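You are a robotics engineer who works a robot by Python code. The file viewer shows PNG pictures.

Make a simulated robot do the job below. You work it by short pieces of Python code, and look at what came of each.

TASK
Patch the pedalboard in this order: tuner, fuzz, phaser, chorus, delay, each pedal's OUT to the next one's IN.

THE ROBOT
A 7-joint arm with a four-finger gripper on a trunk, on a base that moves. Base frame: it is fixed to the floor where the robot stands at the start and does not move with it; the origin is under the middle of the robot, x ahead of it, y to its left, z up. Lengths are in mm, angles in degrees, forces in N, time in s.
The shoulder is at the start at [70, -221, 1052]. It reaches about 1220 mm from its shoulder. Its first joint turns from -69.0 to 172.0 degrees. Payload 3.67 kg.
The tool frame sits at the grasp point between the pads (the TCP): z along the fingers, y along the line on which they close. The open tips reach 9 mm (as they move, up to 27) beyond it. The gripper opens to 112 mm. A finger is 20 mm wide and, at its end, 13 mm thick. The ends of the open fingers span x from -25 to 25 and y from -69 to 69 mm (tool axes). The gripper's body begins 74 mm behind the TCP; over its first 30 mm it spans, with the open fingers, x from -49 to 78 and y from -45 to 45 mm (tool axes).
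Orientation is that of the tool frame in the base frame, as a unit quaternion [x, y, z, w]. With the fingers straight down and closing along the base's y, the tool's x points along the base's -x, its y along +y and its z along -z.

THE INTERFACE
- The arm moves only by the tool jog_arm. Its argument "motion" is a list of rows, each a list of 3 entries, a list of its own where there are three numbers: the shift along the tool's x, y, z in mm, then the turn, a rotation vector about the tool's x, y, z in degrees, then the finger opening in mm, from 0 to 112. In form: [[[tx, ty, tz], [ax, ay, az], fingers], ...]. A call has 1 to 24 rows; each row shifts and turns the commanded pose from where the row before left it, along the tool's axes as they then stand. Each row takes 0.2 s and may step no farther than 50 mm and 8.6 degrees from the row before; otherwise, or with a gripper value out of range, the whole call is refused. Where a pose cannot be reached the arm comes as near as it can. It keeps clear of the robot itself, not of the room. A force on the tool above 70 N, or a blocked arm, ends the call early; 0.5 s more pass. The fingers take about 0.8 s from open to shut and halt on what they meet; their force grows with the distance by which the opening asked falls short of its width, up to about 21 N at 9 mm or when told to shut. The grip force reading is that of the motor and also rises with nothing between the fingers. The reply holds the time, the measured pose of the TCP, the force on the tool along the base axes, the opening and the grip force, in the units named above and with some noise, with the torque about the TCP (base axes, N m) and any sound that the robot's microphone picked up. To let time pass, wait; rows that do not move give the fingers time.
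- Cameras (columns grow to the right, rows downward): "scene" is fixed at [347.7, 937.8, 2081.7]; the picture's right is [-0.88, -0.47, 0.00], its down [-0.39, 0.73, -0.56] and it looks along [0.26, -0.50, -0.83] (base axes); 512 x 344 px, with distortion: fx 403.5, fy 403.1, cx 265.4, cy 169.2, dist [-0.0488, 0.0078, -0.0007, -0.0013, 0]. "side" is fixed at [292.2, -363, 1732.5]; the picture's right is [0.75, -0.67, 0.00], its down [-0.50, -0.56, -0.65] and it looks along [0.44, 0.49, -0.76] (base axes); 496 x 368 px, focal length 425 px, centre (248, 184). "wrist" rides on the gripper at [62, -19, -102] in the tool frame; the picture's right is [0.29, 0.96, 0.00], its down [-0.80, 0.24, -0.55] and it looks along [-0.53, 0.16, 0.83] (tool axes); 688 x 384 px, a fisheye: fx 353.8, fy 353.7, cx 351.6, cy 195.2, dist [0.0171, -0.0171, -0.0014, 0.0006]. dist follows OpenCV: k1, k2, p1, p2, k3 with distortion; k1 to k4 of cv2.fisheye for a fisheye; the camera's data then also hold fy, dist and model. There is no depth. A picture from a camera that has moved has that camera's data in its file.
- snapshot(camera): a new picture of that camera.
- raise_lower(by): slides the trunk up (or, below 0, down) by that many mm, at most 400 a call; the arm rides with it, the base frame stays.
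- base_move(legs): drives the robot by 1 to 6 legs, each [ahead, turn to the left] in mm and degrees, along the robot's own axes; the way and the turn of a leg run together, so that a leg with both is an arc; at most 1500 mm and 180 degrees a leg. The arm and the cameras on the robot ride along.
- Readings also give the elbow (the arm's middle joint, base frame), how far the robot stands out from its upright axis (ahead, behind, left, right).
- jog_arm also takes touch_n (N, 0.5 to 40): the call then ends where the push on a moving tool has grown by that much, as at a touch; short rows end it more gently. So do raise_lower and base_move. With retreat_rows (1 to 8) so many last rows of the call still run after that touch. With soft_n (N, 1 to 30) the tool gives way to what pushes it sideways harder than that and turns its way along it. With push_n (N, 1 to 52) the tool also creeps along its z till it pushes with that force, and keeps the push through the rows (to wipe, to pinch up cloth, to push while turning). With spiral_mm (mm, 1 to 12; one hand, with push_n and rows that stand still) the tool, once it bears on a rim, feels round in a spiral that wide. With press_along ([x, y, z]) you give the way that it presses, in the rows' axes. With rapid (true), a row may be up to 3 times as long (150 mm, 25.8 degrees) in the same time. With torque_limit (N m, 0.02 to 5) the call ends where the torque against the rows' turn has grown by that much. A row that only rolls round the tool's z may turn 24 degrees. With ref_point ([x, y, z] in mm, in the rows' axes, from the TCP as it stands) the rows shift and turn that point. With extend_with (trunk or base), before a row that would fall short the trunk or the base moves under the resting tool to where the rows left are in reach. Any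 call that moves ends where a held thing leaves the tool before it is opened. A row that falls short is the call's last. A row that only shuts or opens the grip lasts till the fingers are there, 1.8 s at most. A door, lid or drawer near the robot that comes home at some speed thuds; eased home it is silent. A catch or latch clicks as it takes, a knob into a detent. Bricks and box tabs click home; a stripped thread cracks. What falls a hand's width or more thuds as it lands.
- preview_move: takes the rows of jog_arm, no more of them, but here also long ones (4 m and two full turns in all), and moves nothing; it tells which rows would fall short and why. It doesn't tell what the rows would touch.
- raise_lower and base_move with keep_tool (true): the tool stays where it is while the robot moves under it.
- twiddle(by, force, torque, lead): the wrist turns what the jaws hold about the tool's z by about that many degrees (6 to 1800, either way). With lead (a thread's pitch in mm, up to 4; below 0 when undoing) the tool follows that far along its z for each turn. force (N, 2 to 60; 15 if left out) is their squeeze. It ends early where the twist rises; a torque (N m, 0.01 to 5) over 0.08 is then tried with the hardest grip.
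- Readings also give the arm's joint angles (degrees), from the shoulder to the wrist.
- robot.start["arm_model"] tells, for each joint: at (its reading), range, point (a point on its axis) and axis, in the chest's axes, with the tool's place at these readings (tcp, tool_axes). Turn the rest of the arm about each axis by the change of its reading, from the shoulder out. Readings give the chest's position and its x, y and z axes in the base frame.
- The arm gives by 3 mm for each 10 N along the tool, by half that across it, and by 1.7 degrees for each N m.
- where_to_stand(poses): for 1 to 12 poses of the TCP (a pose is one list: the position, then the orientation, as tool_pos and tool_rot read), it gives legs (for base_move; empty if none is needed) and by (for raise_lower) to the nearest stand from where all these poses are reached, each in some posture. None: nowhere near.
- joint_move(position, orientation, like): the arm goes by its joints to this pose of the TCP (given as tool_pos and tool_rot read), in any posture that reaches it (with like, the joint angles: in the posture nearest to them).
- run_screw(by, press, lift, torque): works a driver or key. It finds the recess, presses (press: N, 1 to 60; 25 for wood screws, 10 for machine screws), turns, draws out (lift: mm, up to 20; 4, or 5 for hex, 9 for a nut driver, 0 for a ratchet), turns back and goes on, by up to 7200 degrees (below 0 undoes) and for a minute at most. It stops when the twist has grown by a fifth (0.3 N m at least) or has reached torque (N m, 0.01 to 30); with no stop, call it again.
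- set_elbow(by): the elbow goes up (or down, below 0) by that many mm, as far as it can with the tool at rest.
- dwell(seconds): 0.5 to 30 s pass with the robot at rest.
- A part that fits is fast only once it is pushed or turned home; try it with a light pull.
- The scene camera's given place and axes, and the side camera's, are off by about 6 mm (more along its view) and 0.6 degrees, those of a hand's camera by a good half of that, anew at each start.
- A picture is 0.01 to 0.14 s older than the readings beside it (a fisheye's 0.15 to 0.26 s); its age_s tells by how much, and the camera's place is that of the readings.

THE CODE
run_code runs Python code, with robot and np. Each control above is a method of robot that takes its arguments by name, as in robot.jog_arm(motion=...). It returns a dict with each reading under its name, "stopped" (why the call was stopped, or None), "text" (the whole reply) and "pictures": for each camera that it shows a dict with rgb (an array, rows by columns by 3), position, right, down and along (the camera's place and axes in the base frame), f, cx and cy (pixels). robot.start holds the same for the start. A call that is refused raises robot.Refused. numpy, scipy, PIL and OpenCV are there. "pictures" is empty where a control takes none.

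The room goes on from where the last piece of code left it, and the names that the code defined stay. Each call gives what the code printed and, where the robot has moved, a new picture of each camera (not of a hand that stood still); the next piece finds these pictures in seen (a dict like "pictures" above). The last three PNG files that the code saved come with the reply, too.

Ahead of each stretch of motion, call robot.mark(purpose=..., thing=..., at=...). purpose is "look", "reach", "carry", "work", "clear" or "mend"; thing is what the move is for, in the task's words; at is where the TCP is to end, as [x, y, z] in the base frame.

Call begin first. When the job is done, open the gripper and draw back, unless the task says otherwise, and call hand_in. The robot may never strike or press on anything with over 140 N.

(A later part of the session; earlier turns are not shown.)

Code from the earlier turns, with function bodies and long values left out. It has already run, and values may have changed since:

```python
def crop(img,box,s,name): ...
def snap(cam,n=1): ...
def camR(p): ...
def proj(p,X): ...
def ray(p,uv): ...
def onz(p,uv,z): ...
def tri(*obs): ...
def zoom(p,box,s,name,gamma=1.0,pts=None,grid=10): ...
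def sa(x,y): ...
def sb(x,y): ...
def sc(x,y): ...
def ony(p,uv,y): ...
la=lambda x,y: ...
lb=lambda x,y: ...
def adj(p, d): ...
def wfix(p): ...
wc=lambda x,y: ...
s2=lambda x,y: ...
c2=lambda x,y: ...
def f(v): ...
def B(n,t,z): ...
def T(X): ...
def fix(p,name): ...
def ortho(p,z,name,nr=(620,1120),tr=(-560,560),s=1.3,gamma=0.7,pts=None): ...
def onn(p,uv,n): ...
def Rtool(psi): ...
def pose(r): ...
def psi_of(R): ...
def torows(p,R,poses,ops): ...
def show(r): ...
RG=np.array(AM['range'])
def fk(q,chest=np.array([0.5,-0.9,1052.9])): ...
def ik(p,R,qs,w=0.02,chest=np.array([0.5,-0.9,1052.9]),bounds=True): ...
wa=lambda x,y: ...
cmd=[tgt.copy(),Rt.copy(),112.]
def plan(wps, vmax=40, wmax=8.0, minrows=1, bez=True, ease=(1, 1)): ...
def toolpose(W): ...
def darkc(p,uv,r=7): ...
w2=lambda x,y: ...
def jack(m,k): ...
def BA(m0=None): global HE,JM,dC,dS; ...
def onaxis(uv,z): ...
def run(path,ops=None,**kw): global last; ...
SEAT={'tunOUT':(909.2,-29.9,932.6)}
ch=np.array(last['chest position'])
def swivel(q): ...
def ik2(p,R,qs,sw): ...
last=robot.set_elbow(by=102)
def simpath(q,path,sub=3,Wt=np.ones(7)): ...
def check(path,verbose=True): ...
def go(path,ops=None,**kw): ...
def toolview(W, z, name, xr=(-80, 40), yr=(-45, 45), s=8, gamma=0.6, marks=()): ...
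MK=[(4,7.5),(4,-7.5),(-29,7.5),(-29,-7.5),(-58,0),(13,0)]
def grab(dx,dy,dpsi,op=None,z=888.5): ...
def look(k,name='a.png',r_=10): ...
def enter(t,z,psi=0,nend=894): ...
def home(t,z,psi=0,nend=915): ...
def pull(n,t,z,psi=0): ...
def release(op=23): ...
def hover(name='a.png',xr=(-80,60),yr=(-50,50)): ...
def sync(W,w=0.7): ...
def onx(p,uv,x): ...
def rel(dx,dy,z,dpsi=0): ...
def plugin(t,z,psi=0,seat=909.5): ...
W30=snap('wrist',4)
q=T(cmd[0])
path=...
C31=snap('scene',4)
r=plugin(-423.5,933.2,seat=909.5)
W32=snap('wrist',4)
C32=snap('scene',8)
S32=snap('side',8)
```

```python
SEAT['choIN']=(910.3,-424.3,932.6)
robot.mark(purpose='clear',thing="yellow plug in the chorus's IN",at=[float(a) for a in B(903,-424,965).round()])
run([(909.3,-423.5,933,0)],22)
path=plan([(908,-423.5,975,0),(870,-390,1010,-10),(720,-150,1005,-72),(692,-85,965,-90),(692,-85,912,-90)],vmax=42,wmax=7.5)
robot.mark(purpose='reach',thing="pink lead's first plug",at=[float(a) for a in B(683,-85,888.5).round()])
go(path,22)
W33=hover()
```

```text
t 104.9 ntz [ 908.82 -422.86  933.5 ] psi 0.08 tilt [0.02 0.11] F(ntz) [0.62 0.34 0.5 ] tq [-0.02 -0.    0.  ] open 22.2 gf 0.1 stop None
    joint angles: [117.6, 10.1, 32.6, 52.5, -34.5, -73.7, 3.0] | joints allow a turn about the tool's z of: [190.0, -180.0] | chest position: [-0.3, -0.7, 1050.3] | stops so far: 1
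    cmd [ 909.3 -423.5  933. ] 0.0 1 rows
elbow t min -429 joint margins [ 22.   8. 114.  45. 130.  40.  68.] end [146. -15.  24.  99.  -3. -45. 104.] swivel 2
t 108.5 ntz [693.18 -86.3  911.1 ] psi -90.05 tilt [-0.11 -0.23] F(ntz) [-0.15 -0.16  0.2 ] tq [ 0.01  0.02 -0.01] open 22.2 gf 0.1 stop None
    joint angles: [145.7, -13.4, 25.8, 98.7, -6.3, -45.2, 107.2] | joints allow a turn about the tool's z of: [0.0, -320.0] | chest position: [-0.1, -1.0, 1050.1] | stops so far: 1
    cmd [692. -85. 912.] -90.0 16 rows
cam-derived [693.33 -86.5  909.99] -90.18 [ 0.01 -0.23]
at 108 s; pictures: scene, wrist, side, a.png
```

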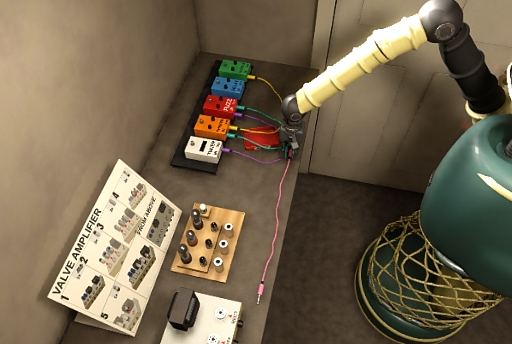

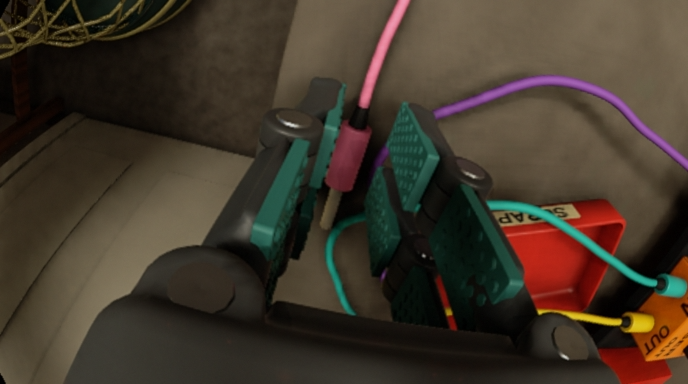

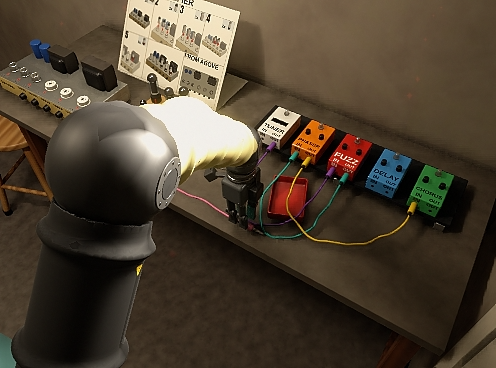

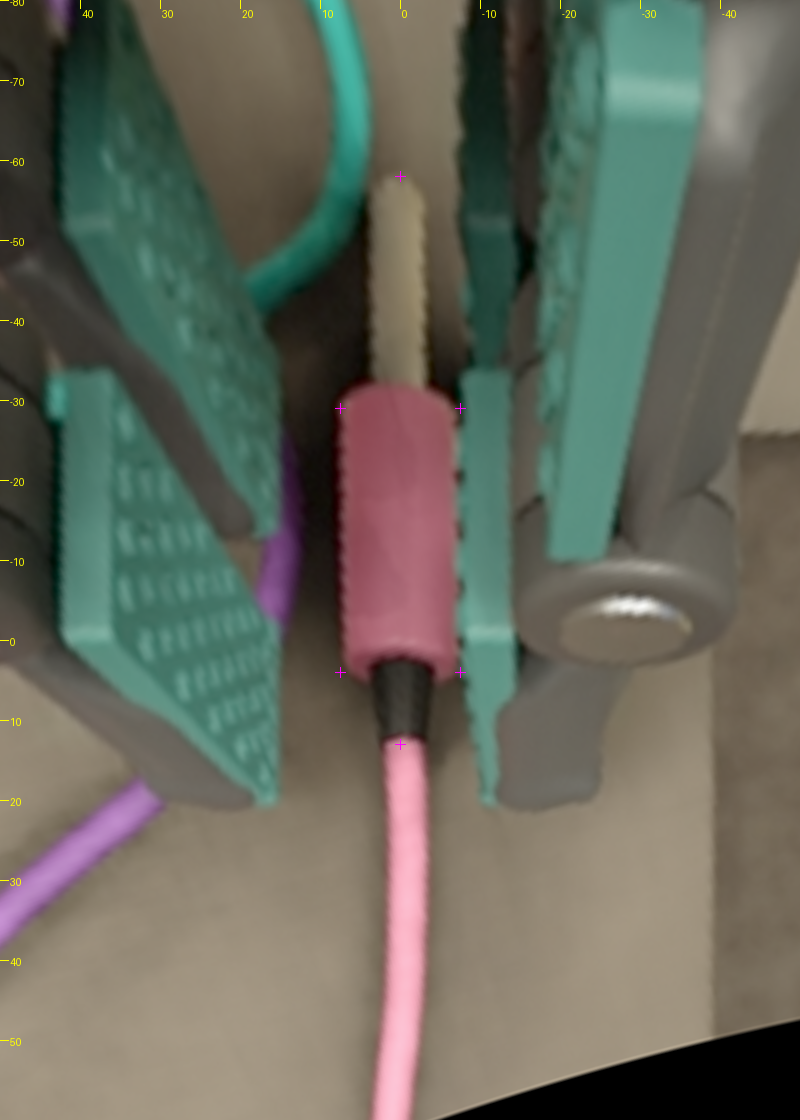

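```python
path=[rel(0.4,-1.2,902),rel(0.4,-1.5,895.8),rel(0.4,-2.5,892.6),rel(0.4,-7,892.3),rel(0.4,-11,891.5),rel(0.4,-11.5,889.7),rel(0.4,-11.5,888.7)]
r=go(path,22,touch_n=4)
W34=snap('wrist',4); toolview(W34,21.5,'a.png',marks=MK,gamma=0.5)
```

```text
elbow t min -186 joint margins [ 25.   9. 121.  43. 158.  71.  65.] end [145. -14.  26. 101.  -6. -42. 107.] swivel 4
t 110.5 ntz [681.21 -84.14 889.4 ] psi -90.05 tilt [ 0.05 -0.25] F(ntz) [-0.49  0.45  0.5 ] tq [-0.03  0.03  0.  ] open 22.2 gf 0.1 stop None
    joint angles: [144.9, -13.4, 26.1, 101.0, -7.4, -42.3, 108.4] | joints allow a turn about the tool's z of: [0.0, -320.0] | chest position: [1.1, 0.1, 1050.6] | stops so far: 1
    cmd [680.5 -84.6 888.7] -90.0 7 rows
at 111 s; pictures: scene, wrist, side, a.png
```

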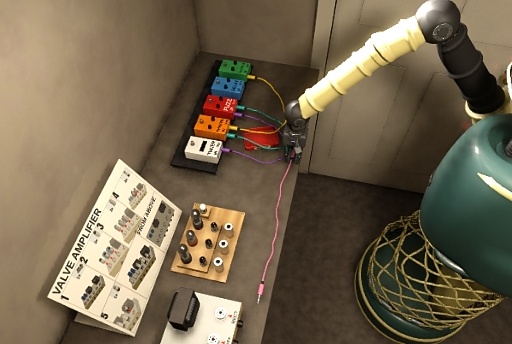

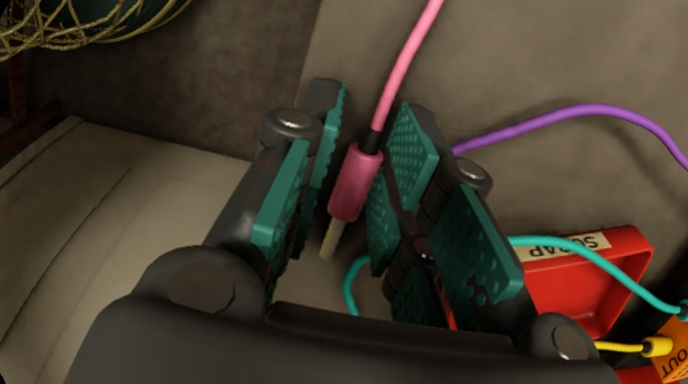

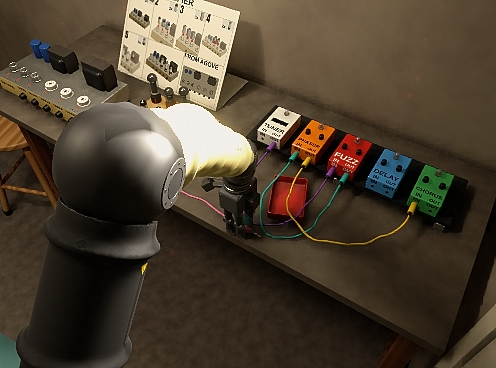

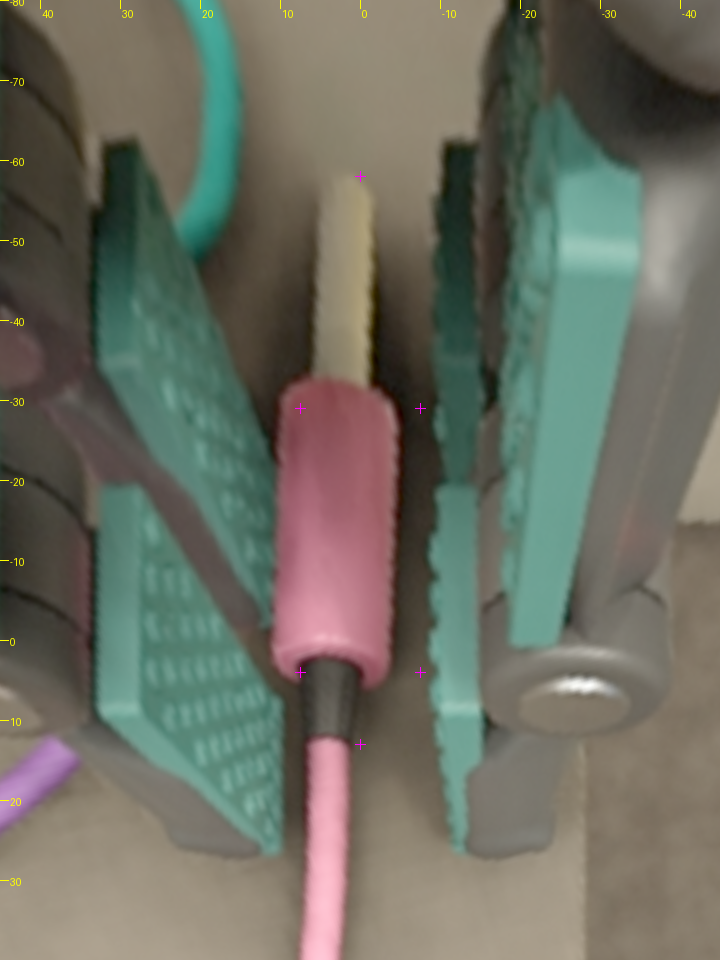

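```python
q=T(cmd[0]); r=run([(q[0],q[1],q[2],psi_of(cmd[1]))],0)
W35=snap('wrist',4); toolview(W35,21.5,'c.png',marks=MK,gamma=0.5)
path=plan([(679,-88,925,-90),(678,-200,945,-88),(690,-400,950,-68),(790,-468,965,-18),(855,-462,940,0),(874.5,-462,933.3,0)],vmax=34,wmax=7.2)
print(path.round(0))
o=simpath(np.array(last['joint angles']),path); print(np.array([T(fk(q,ch)[2][3]) for q in o]).round().T, o[-1].round())
```

```text
t 111.2 ntz [681.31 -84.17 889.2 ] psi -90.05 tilt [ 0.05 -0.25] F(ntz) [-0.28  0.49 -1.2 ] tq [-0.02  0.03  0.01] open 14.3 gf 21.1 stop None
    mean force: [0.26, 0.18, -0.23] | joint angles: [144.9, -13.4, 26.1, 101.0, -7.4, -42.3, 108.4] | joints allow a turn about the tool's z of: [0.0, -320.0] | chest position: [1.1, 0.1, 1050.6] | stops so far: 1
    cmd [680.5 -84.6 888.7] -90.0 1 rows
[[ 680.  -88.  901.  -90.]
 [ 679. -106.  918.  -90.]
 [ 679. -136.  930.  -89.]
 [ 679. -169.  937.  -87.]
 [ 680. -201.  940.  -85.]
 [ 681. -234.  943.  -83.]
 [ 683. -267.  945.  -80.]
 [ 686. -300.  947.  -77.]
 [ 691. -332.  949.  -72.]
 [ 699. -364.  951.  -66.]
 [ 711. -391.  953.  -59.]
 [ 723. -410.  955.  -52.]
 [ 737. -425.  956.  -45.]
 [ 751. -437.  957.  -38.]
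 [ 766. -446.  958.  -32.]
 [ 783. -453.  957.  -25.]
 [ 801. -458.  955.  -18.]
 [ 821. -461.  950.  -11.]
 [ 845. -462.  943.   -4.]
 [ 865. -462.  937.   -1.]
 [ 874. -462.  933.    0.]]
[[ 343.  333.  326.  321.  317.  313.  310.  307.  305.  304.  305.  309.  314.  321.  329.  339.  352.  367.  386.  402.  410.]
 [-193. -207. -229. -252. -276. -301. -326. -352. -378. -405. -429. -447. -461. -472. -481. -486. -489. -488. -484. -477. -472.]
 [1449. 1458. 1465. 1468. 1469. 1468. 1465. 1461. 1454. 1444. 1431. 1418. 1405. 1391. 1377. 1363. 1346. 1328. 1306. 1288. 1279.]] [120.  16.  34.  60. -39. -72.   4.]
at 111 s; pictures: scene, wrist, side, c.png
```

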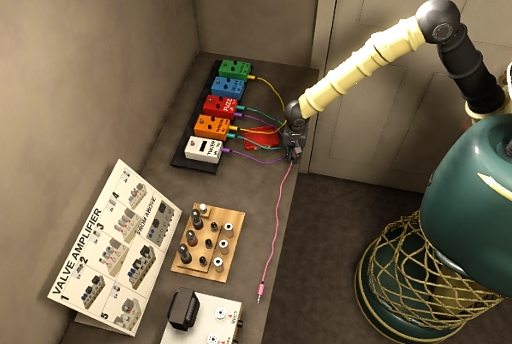

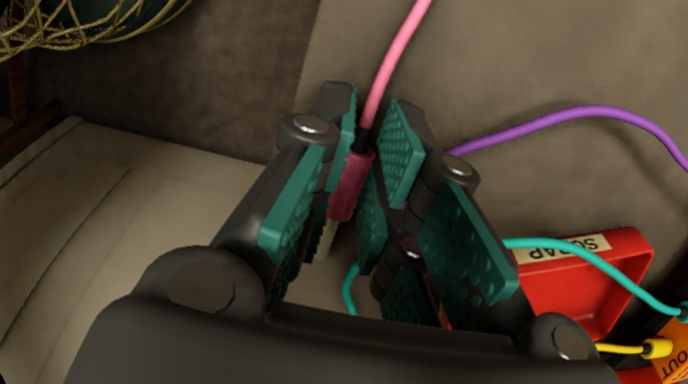

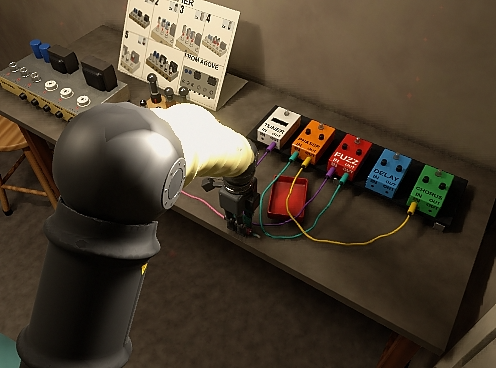

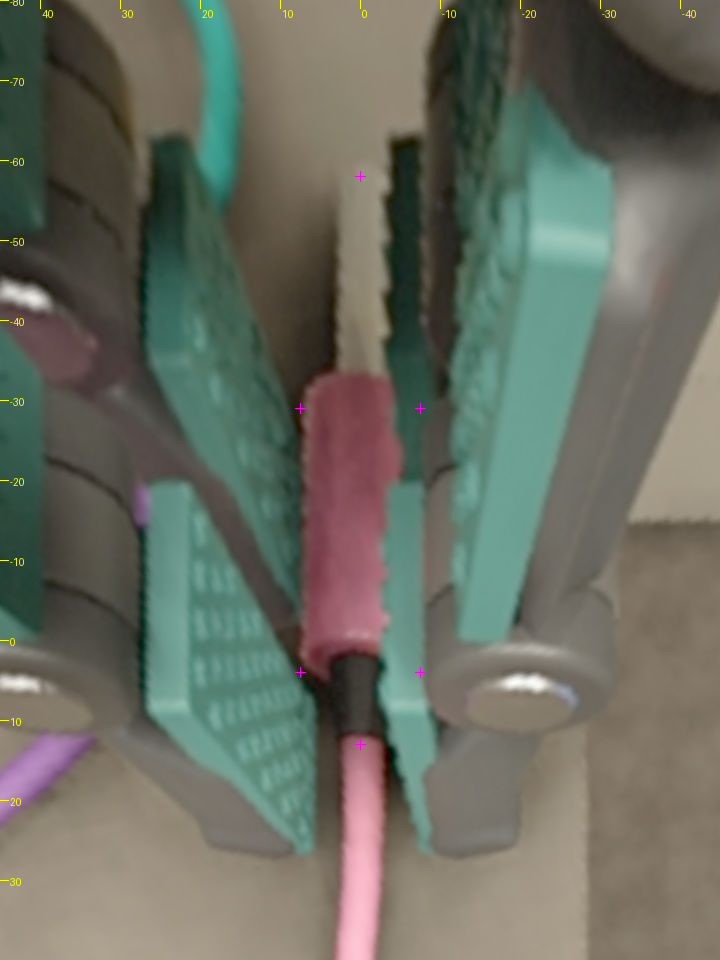

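```python
def check(path,verbose=True):
    o=simpath(np.array(last['joint angles']),path); E=np.array([T(fk(q,ch)[2][3]) for q in o])
    mg=np.minimum(o-RG[:,0],RG[:,1]-o).min(0)
    if verbose: print('elbow t min %.0f'%E[:,1].min(),'joint margins',mg.round(),'end',o[-1].round(),'swivel %.0f'%swivel(o[-1]))
    assert E[:,1].min()>-497,'elbow near door'
    return o
robot.mark(purpose='carry',thing="pink lead's plug to the chorus's OUT",at=[float(a) for a in B(909.5,-462.4,933.3).round()])
go(path,0); print(T(last['elbow']))
W36,c=look('choOUT')
C36=snap('scene',4); ortho(fix(C36,'scene'),866,'b.png')
```

```text
elbow t min -489 joint margins [ 23.  10. 113.  41. 125.  43.  64.] end [120.  16.  34.  60. -39. -72.   4.] swivel 36
t 115.9 ntz [ 874.49 -462.36  932.1 ] psi -0.16 tilt [-0.02 -0.11] F(ntz) [-0.66  0.6   0.4 ] tq [ 0.01 -0.01 -0.03] open 14.3 gf 20.8 stop None
    joint angles: [120.4, 15.5, 33.1, 60.1, -38.2, -71.3, 4.2] | joints allow a turn about the tool's z of: [210.0, -180.0] | chest position: [0.9, -0.9, 1050.8] | stops so far: 1
    cmd [ 874.5 -462.   933.3] 0.0 21 rows
[ 406.21 -471.73 1280.1 ]
cam-derived [ 873.8  -464.58  930.82] -0.23 [ 0.12 -0.12]
hole px [319.  266.5] pred [318.97 266.75] on z=21.5 [-63.93   0.87  21.5 ]
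at 116 s; pictures: scene, wrist, side, a.png, b.png
```

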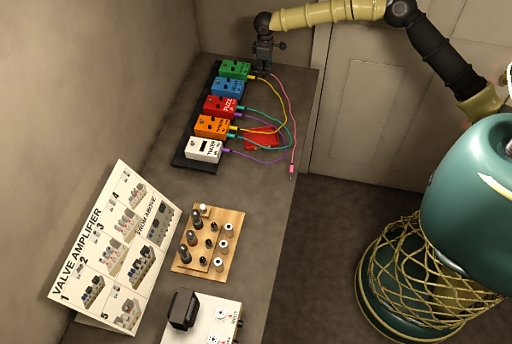

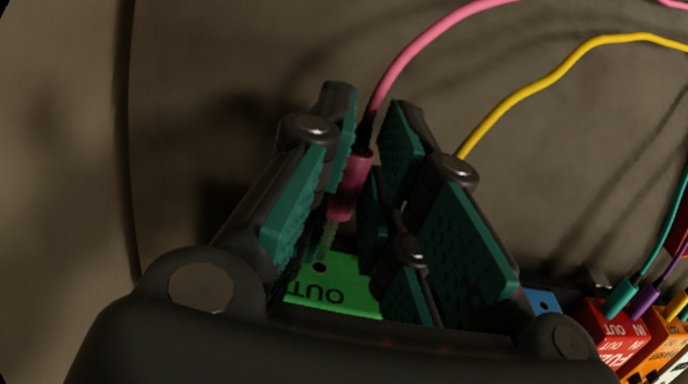

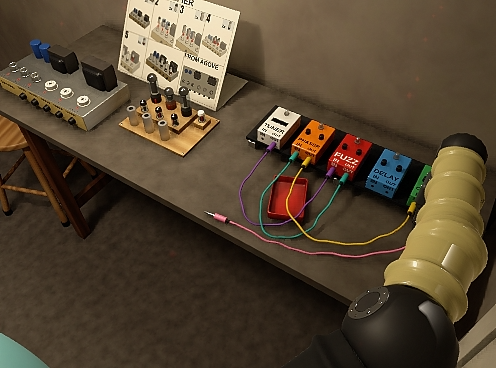

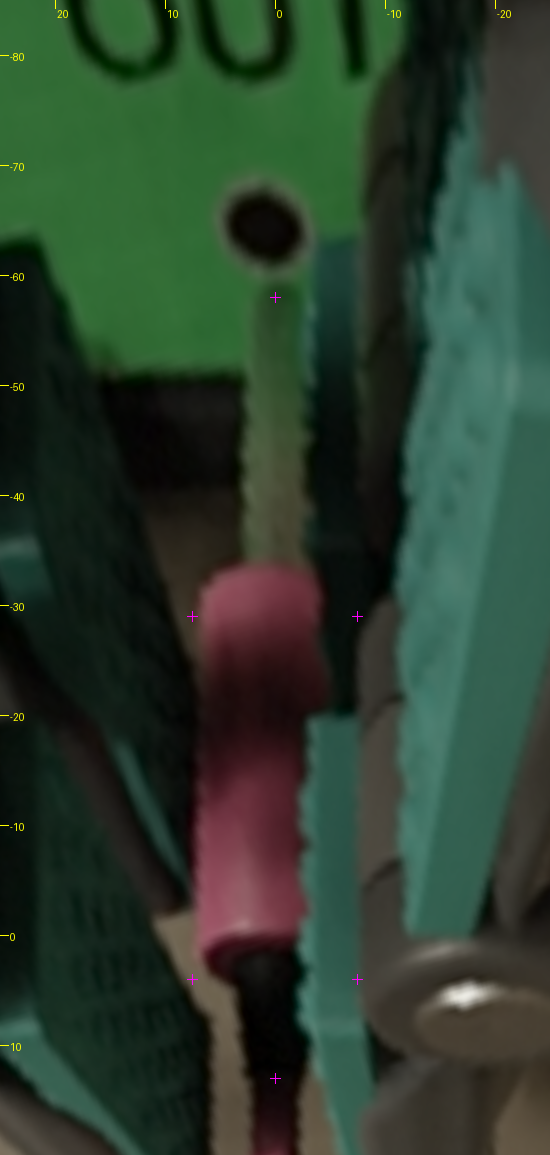

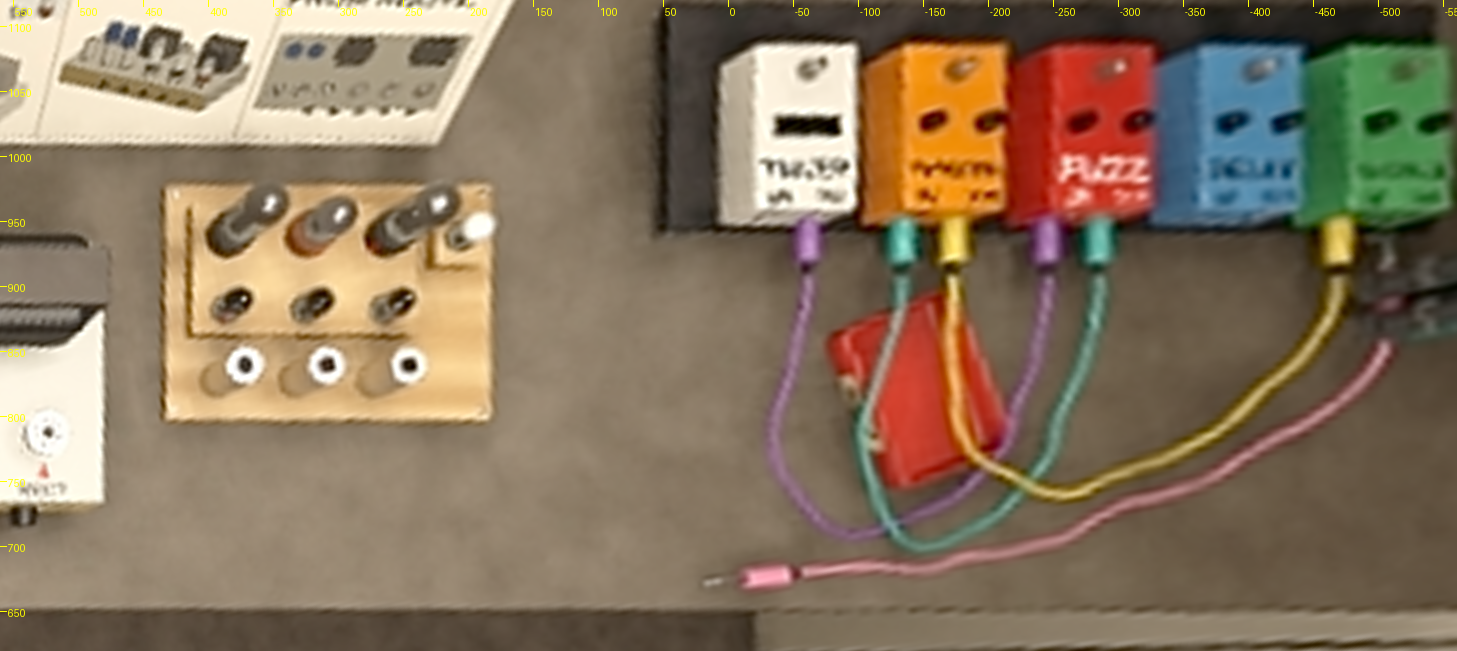

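```python
robot.mark(purpose='work',thing="pink plug into the chorus's OUT",at=[float(a) for a in B(909.5,-462,933.3).round()])
r=plugin(-460.9,934.0,psi=0.15,seat=909.5)
W37=snap('wrist',4); toolview(W37,21.5,'a.png',xr=(-85,20),yr=(-25,25),s=9,marks=MK,gamma=0.55)
C37=snap('scene',8); S37=snap('side',8); ortho(fix(C37,'scene'),867,'b.png',nr=(640,780),tr=(-180,40),s=6); ortho(fix(S37,'side'),867,'c.png',nr=(640,780),tr=(-180,40),s=6)
```

```text
elbow t min -470 joint margins [ 50.  37. 113.  54. 126.  42. 168.] end [118.  14.  34.  56. -38. -73.   3.] swivel 36
t 117.6 ntz [ 891.62 -461.    934.1 ] psi -0.16 tilt [-0.11  0.02] F(ntz) [-0.33  0.3  -2.6 ] tq [-0.02  0.16 -0.06] open 14.3 gf 20.8 stop None
    joint angles: [118.6, 14.0, 33.5, 55.7, -37.4, -73.2, 2.9] | joints allow a turn about the tool's z of: [200.0, -180.0] | chest position: [1.0, -0.8, 1050.8] | stops so far: 1
    cmd [ 890.5 -460.9  934. ] 0.15 7 rows
t 119.4 ntz [ 910.89 -462.33  934.  ] psi -0.16 tilt [-0.6  -0.15] F(ntz) [-16.79   1.66  -2.2 ] tq [0.06 0.32 0.04] open 14.3 gf 21.2 stop None
    joint angles: [115.7, 11.7, 33.8, 48.9, -36.5, -76.3, 0.9] | joints allow a turn about the tool's z of: [190.0, -180.0] | chest position: [0.1, -1.0, 1049.4] | heard: snap | stops so far: 1
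    cmd [ 914.5 -460.9  934. ] 0.15 8 rows
t 120.3 ntz [ 909.82 -460.99  933.5 ] psi 0.09 tilt [ 0.32 -0.16] F(ntz) [ 6.5  -0.92 -1.8 ] tq [-0.   -0.04 -0.04] open 14.3 gf 21.1 stop None
    mean force: [5.98, 0.53, -1.84] | joint angles: [116.5, 12.3, 33.6, 50.7, -36.7, -74.6, 1.2] | joints allow a turn about the tool's z of: [190.0, -180.0] | chest position: [0.7, -0.4, 1049.8] | stops so far: 1
    cmd [ 907.41 -460.9   934.  ] 0.15 4 rows
at 120 s; pictures: scene, wrist, side, a.png, b.png, c.png
```

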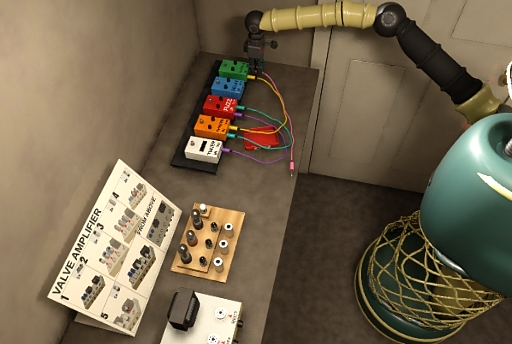

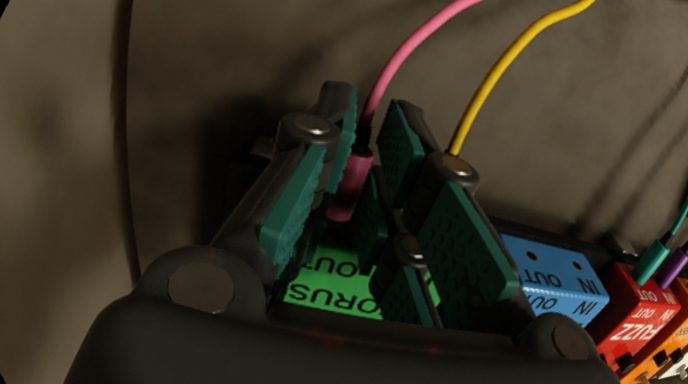

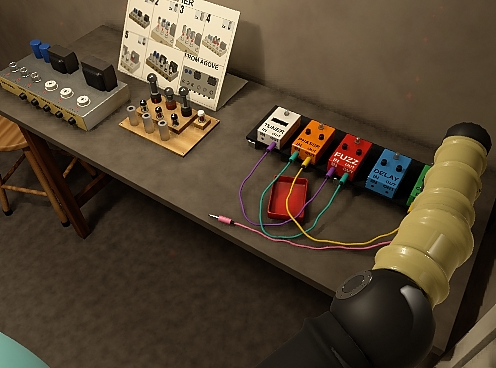

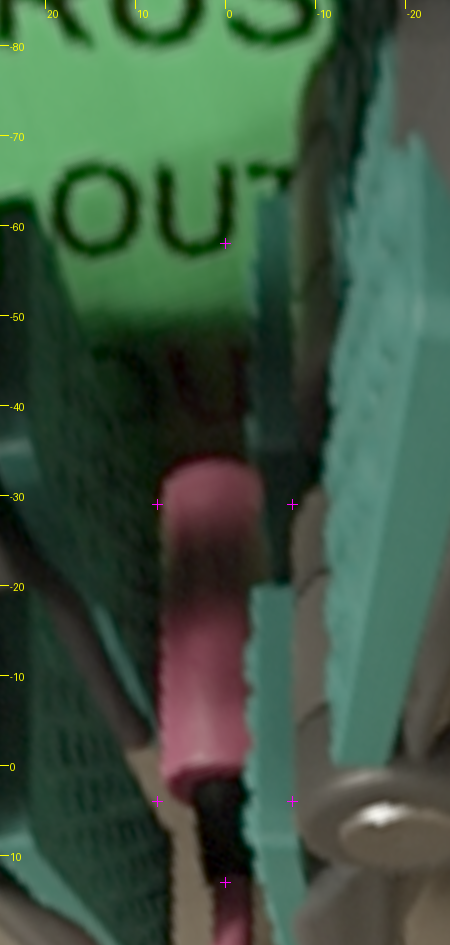

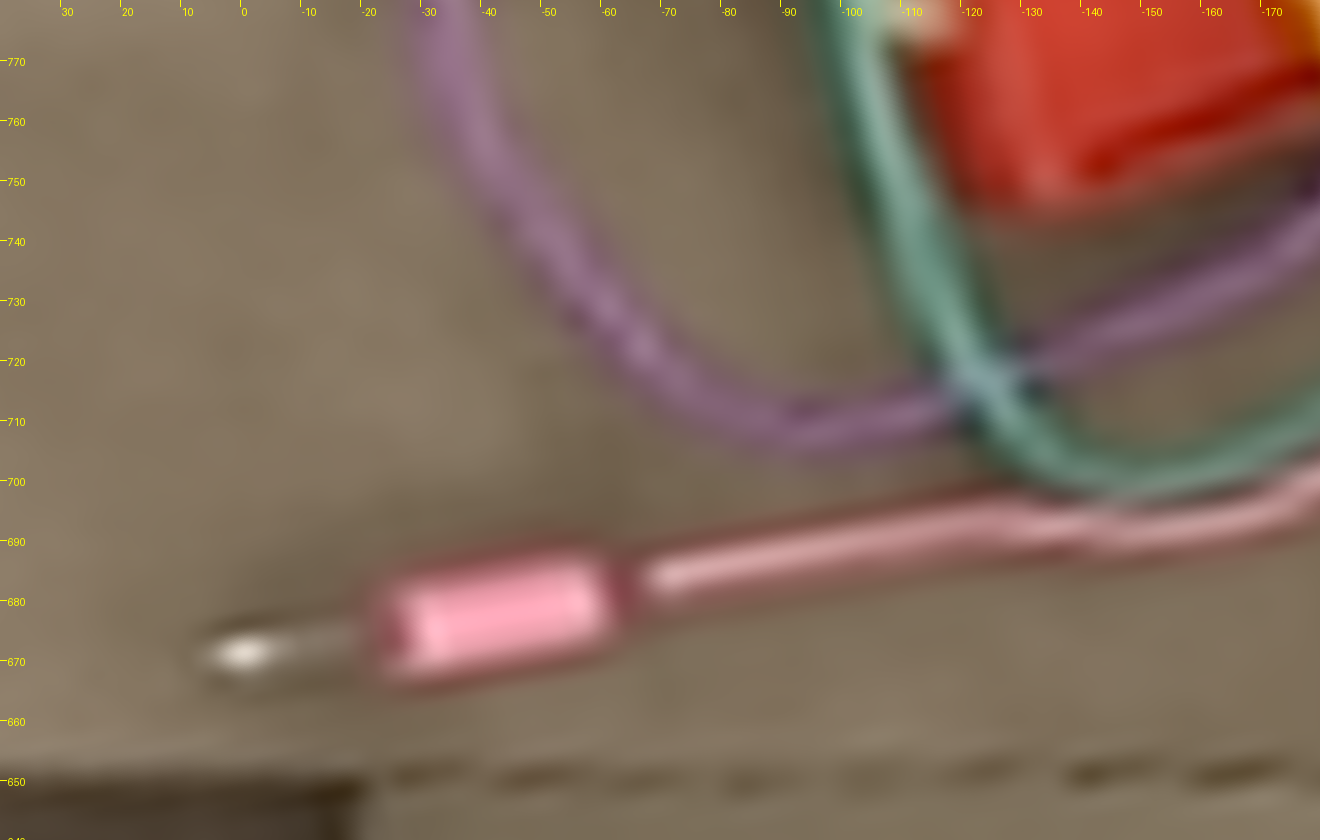

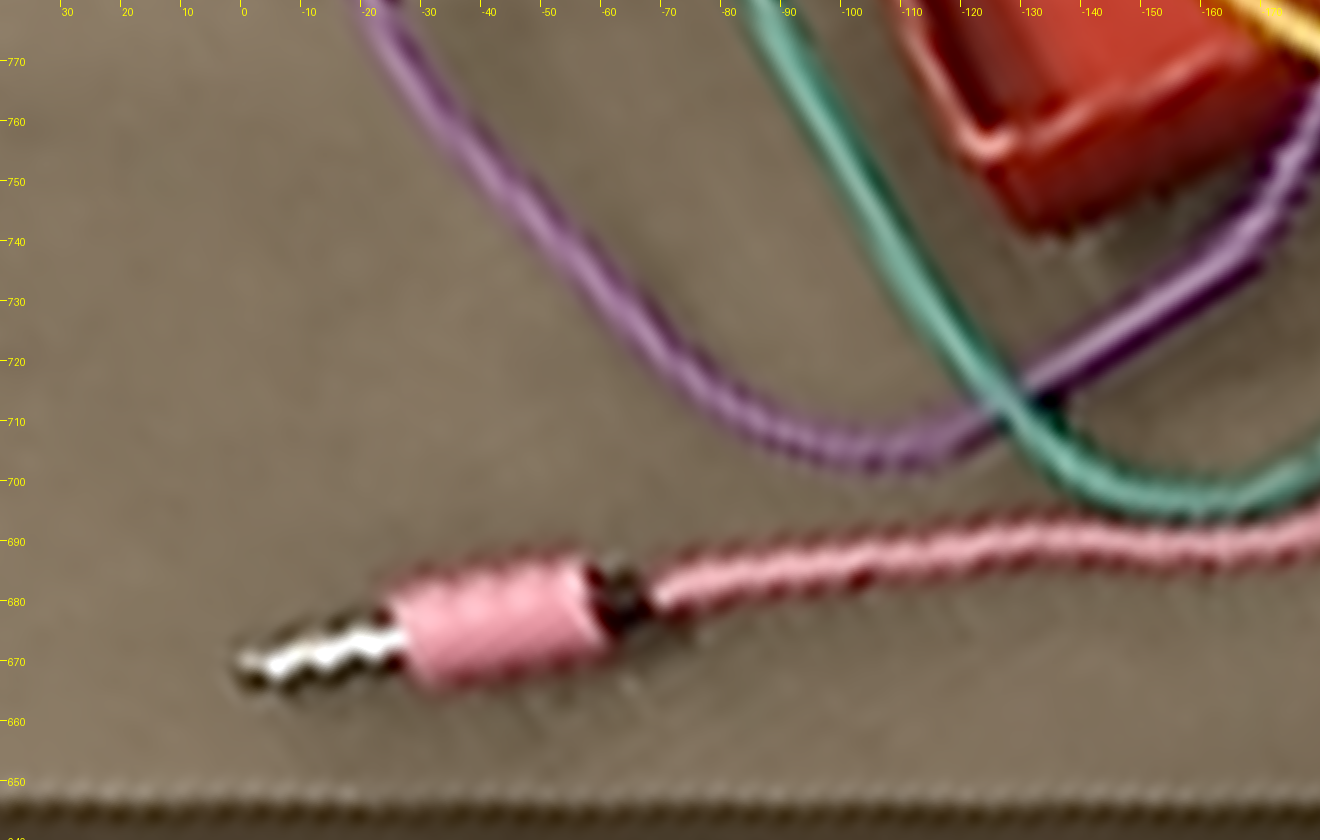

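```python
SEAT['choOUT']=(910.2,-461.5,933.4)
robot.mark(purpose='clear',thing="pink plug in the chorus's OUT",at=[float(a) for a in B(903,-461,965).round()])
run([(908.8,-460.9,933.6,0.15)],22.5)
path=plan([(907.5,-460.9,975,0),(875,-415,1010,10),(715,-125,1005,80),(680,-55,965,99.5),(680,-55,912,99.5)],vmax=42,wmax=7.6)
robot.mark(purpose='reach',thing="pink lead's second plug",at=[float(a) for a in B(680,-55,888.5).round()])
go(path,22.5)
W38=hover()
```

```text
t 121.1 ntz [ 907.85 -460.95  933.8 ] psi -0.03 tilt [ 0.32 -0.16] F(ntz) [0.12 0.07 0.1 ] tq [-0.02  0.01  0.01] open 21.8 gf 0.0 stop None
    joint angles: [116.6, 12.4, 33.6, 50.9, -36.7, -74.6, 1.2] | joints allow a turn about the tool's z of: [190.0, -180.0] | chest position: [-0.3, -0.8, 1051.4] | stops so far: 1
    cmd [ 908.8 -460.9  933.6] 0.15 1 rows
elbow t min -449 joint margins [ 38.  31.  91.  44. 111.  38. 127.] end [127.   8.  55. 100. -53. -61. -45.] swivel 45
t 125.0 ntz [680.76 -56.15 913.  ] psi 99.32 tilt [ 0.15 -0.17] F(ntz) [-0.19 -0.67  0.4 ] tq [0. 0. 0.] open 21.8 gf 0.0 stop None
    joint angles: [127.1, 7.9, 55.3, 99.6, -53.4, -61.3, -44.9] | joints allow a turn about the tool's z of: [160.0, -140.0] | chest position: [-0.5, -0.8, 1049.8] | stops so far: 1
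    cmd [680. -55. 912.] 99.5 17 rows
cam-derived [681.57 -55.65 912.22] 99.31 [ 0.03 -0.1 ]
at 125 s; pictures: scene, wrist, side, a.png
```

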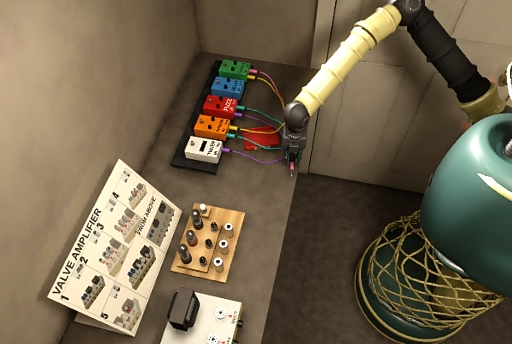

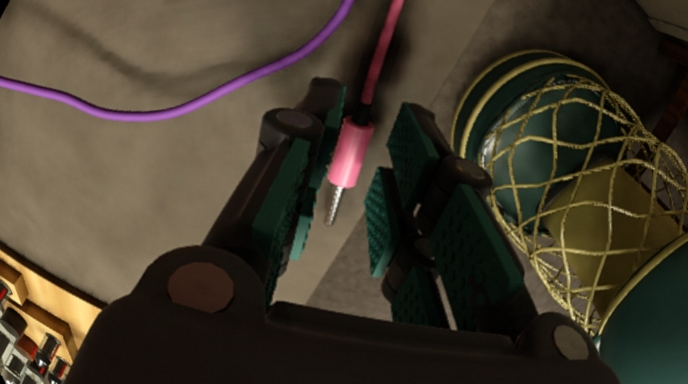

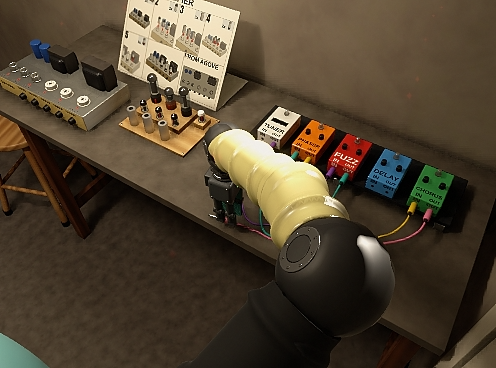

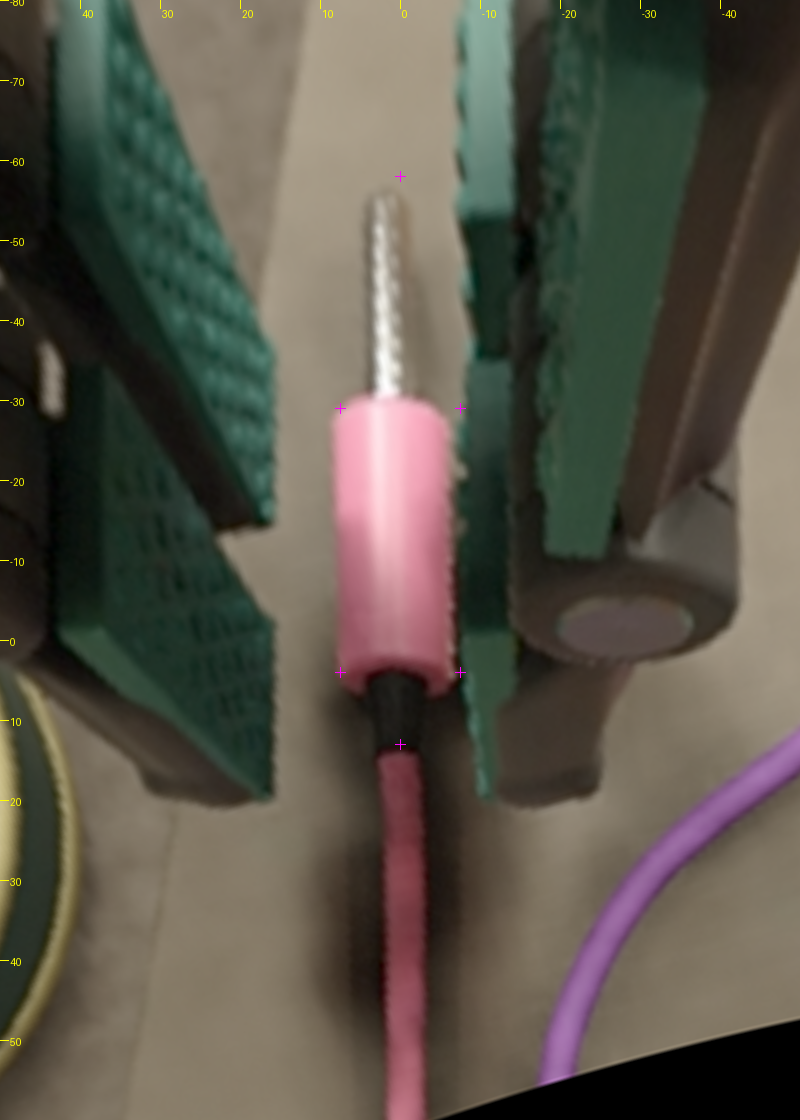

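```python
r=grab(1.3,0.7,1.0)
W39=snap('wrist',4); toolview(W39,21.5,'c.png',marks=MK,gamma=0.5)
assert 13.5<r['opening']<15.5
zg=r['tool_pos'][2]; q=T(cmd[0])
path=plan([(q[0]+1,q[1]-3,955,98),(715,-130,1050,72),(835,-315,1050,6),(855,-316,975,0.1),(858,-315.5,937,0.1),(874.5,-315.5,933.3,0.1)],vmax=34,wmax=7.5)
print(path.round(0))
robot.mark(purpose='carry',thing="pink lead's plug to the delay's IN",at=[float(a) for a in B(909.5,-316,933.2).round()])
go(path,0)
W40,c=look('delIN')
C40=snap('scene',4); ortho(fix(C40,'scene'),866,'b.png')
```

```text
elbow t min -390 joint margins [ 44.  31.  92.  44. 109.  54. 126.] end [126.   8.  54. 100. -55. -59. -45.] swivel 45
t 126.5 ntz [680.28 -57.47 890.  ] psi 100.25 tilt [ 0.08 -0.08] F(ntz) [-0.86 -0.48 -0.5 ] tq [0.01 0.03 0.02] open 22.4 gf 0.2 stop None
    joint angles: [125.5, 7.7, 54.6, 100.2, -55.2, -59.8, -44.7] | joints allow a turn about the tool's z of: [160.0, -130.0] | chest position: [0.3, -0.2, 1049.8] | stops so far: 1
    cmd [679.52 -56.4  888.5 ] 100.5 4 rows
t 127.0 ntz [680.13 -56.91 889.8 ] psi 100.25 tilt [ 0.16 -0.01] F(ntz) [-0.43  0.33 -0.3 ] tq [0.02 0.01 0.04] open 14.6 gf 20.6 stop None
    mean force: [0.54, -0.04, -0.02] | joint angles: [125.5, 7.7, 54.7, 100.2, -55.2, -59.8, -44.7] | joints allow a turn about the tool's z of: [160.0, -130.0] | chest position: [0.3, -0.2, 1049.8] | stops so far: 1
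    cmd [679.52 -56.4  888.5 ] 100.5 1 rows
[[ 680.  -57.  901.  100.]
 [ 682.  -62.  926.   98.]
 [ 688.  -73.  957.   93.]
 [ 697.  -91.  984.   87.]
 [ 708. -110. 1005.   79.]
 [ 719. -131. 1019.   72.]
 [ 731. -151. 1030.   65.]
 [ 743. -171. 1037.   57.]
 [ 756. -192. 1042.   50.]
 [ 769. -212. 1045.   43.]
 [ 782. -233. 1046.   35.]
 [ 796. -253. 1045.   28.]
 [ 810. -272. 1041.   21.]
 [ 824. -292. 1034.   13.]
 [ 839. -309. 1017.    6.]
 [ 851. -316.  987.    2.]
 [ 856. -316.  957.    0.]
 [ 865. -316.  938.    0.]
 [ 874. -316.  933.    0.]]
elbow t min -418 joint margins [ 35.  31.  91.  44. 109.  43. 127.] end [123.   8.  34.  66. -35. -68.  13.] swivel 32
t 131.3 ntz [ 873.91 -316.21  934.2 ] psi -0.16 tilt [0.24 0.08] F(ntz) [ 0.12 -1.39 -0.1 ] tq [0.01 0.01 0.02] open 14.6 gf 20.7 stop None
    joint angles: [123.3, 7.5, 33.8, 66.2, -34.5, -67.5, 13.5] | joints allow a turn about the tool's z of: [190.0, -200.0] | chest position: [1.0, -0.2, 1050.0] | stops so far: 1
    cmd [ 874.5 -315.5  933.3] 0.1 19 rows
cam-derived [ 875.11 -317.49  932.63] -0.19 [0.24 0.13]
hole px [316.1 264.6] pred [318.18 262.15] on z=21.5 [-63.06  -0.77  21.5 ]
at 131 s; pictures: scene, wrist, side, c.png, a.png, b.png
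```

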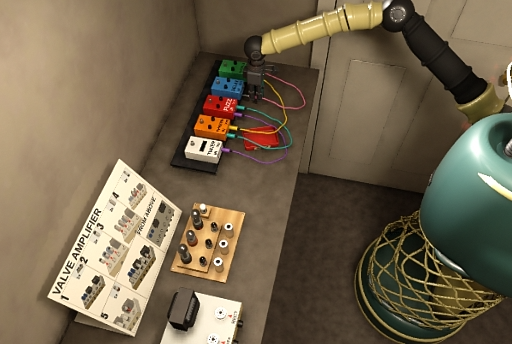

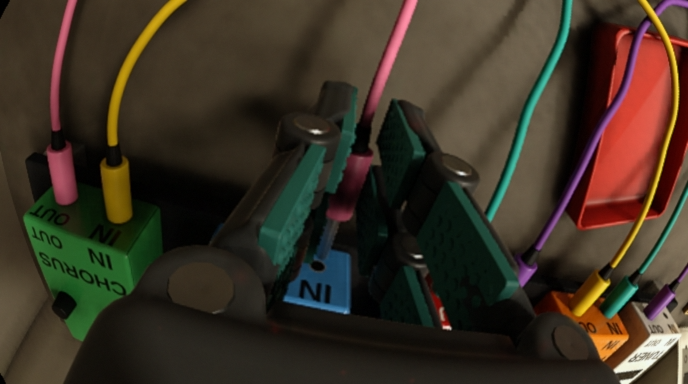

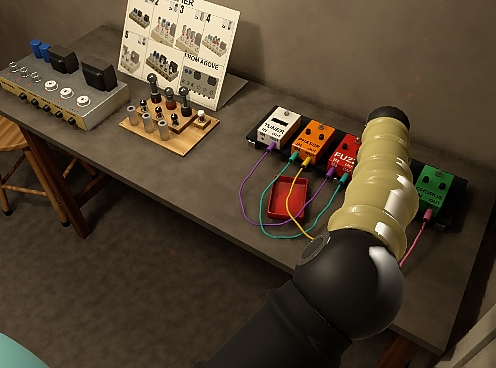

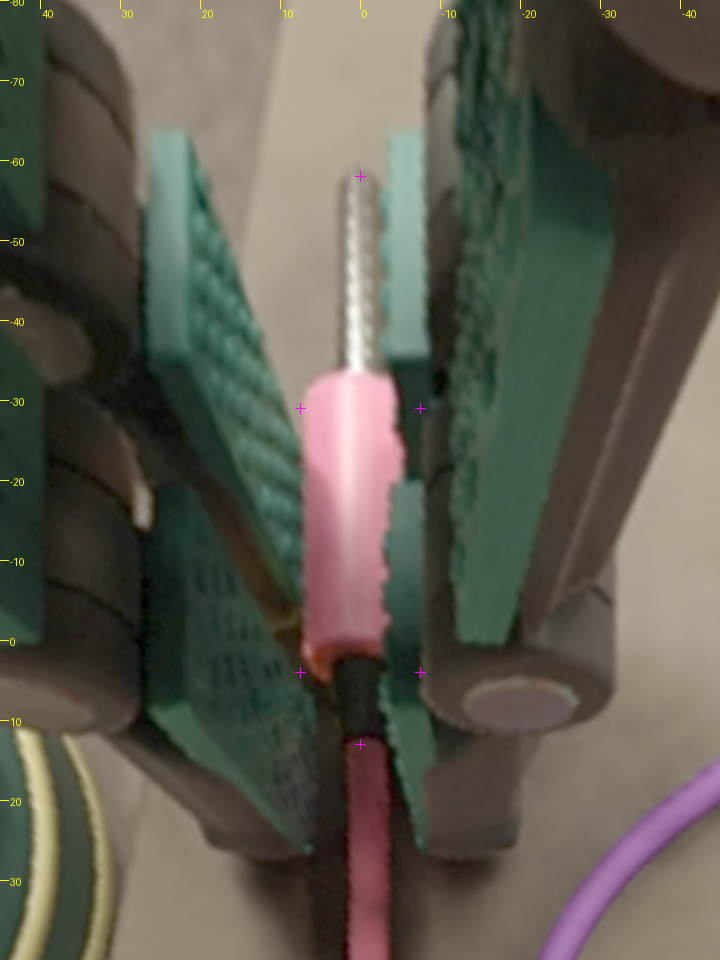

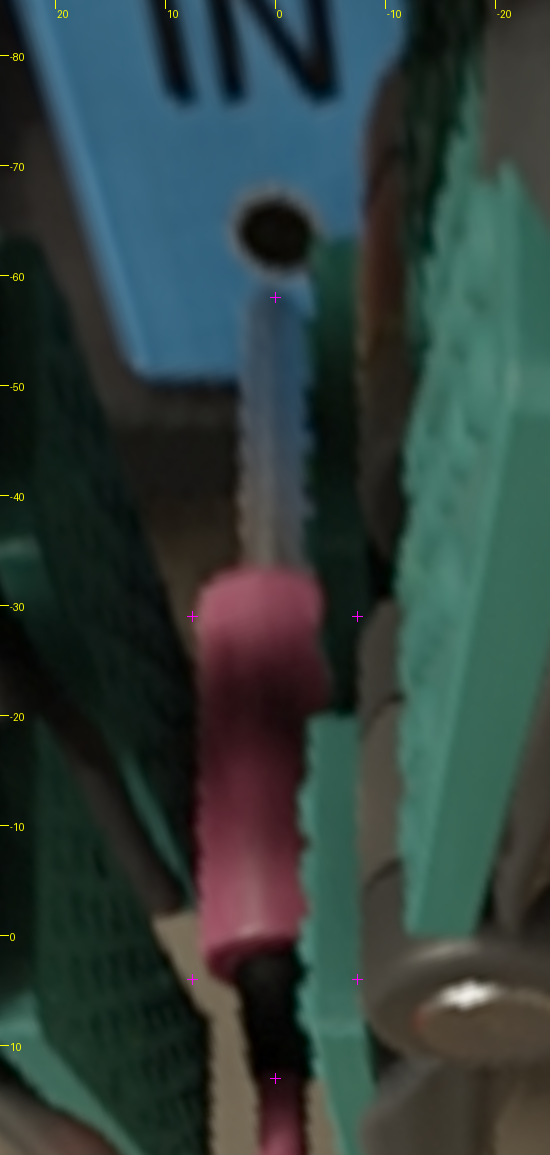

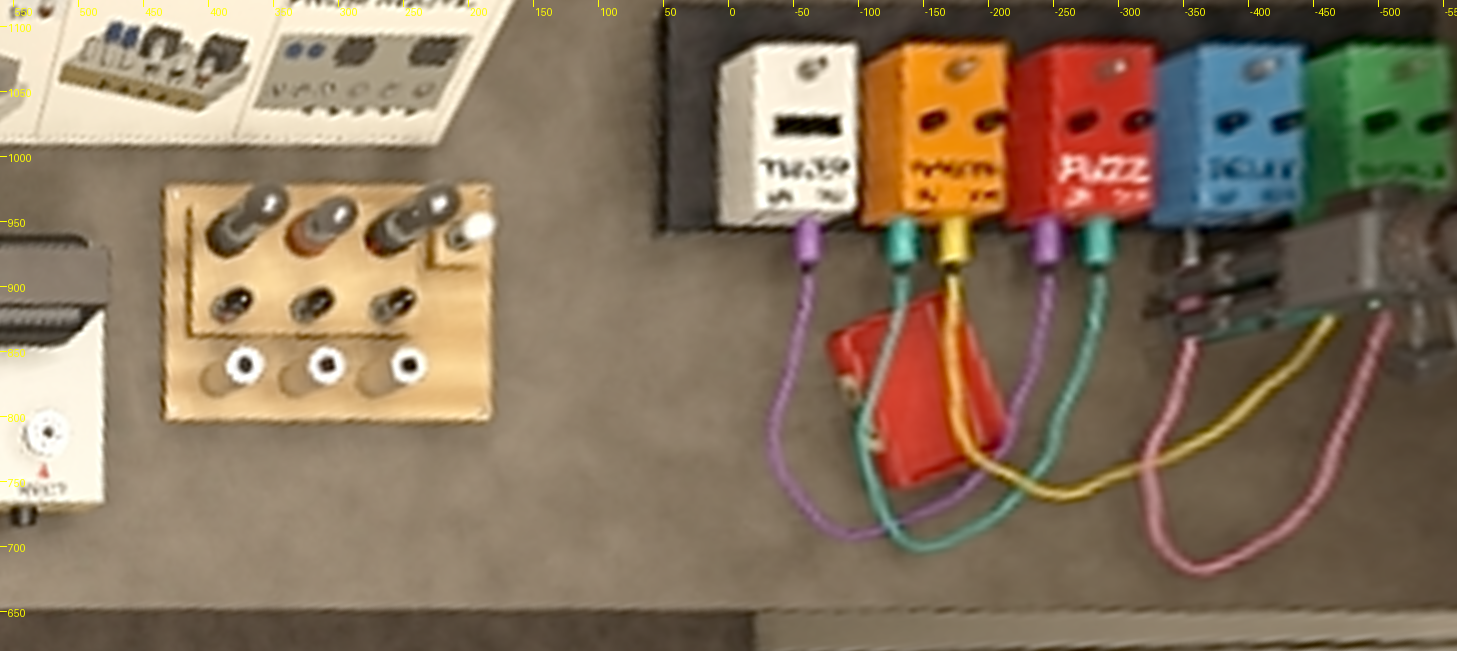

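```python
robot.mark(purpose='work',thing="pink plug into the delay's IN",at=[float(a) for a in B(909.5,-316,933.4).round()])
r=plugin(-315.6,933.4,psi=0.25,seat=909.5)
W41=snap('wrist',4); toolview(W41,21.5,'a.png',xr=(-85,20),yr=(-25,25),s=9,marks=MK,gamma=0.55)
```

```text
elbow t min -400 joint margins [ 47.  29. 113.  60. 129.  46. 159.] end [122.   6.  34.  62. -34. -69.  12.] swivel 32
t 133.1 ntz [ 890.22 -316.6   934.1 ] psi 0.31 tilt [ 0.11 -0.02] F(ntz) [-2.47 -2.1  -0.6 ] tq [-0.05  0.05 -0.13] open 14.6 gf 20.9 stop None
    joint angles: [121.7, 6.3, 34.0, 62.3, -34.0, -69.3, 12.0] | joints allow a turn about the tool's z of: [190.0, -190.0] | chest position: [1.1, -0.3, 1050.0] | stops so far: 1
    cmd [ 890.5 -315.6  933.4] 0.25 7 rows
t 135.0 ntz [ 909.8  -315.41  934.1 ] psi 0.31 tilt [-0.45  0.06] F(ntz) [-19.01  -0.3    0.9 ] tq [ 0.06  0.27 -0.01] open 14.6 gf 20.6 stop None
    joint angles: [119.1, 4.6, 34.2, 56.3, -33.2, -72.2, 10.1] | joints allow a turn about the tool's z of: [190.0, -190.0] | chest position: [-1.1, -0.2, 1050.8] | heard: snap | stops so far: 1
    cmd [ 914.5 -315.6  933.4] 0.25 8 rows
t 135.9 ntz [ 908.7  -316.35  933.6 ] psi 0.31 tilt [0.36 0.07] F(ntz) [ 5.05  0.22 -0.2 ] tq [-0.06 -0.1  -0.05] open 14.6 gf 20.6 stop None
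    mean force: [5.13, 0.79, -0.35] | joint angles: [119.7, 5.3, 34.8, 57.9, -34.3, -70.9, 11.1] | joints allow a turn about the tool's z of: [190.0, -190.0] | chest position: [1.2, 0.5, 1050.2] | stops so far: 1
    cmd [ 906.74 -315.6   933.4 ] 0.25 4 rows
at 136 s; pictures: scene, wrist, side, a.png
```

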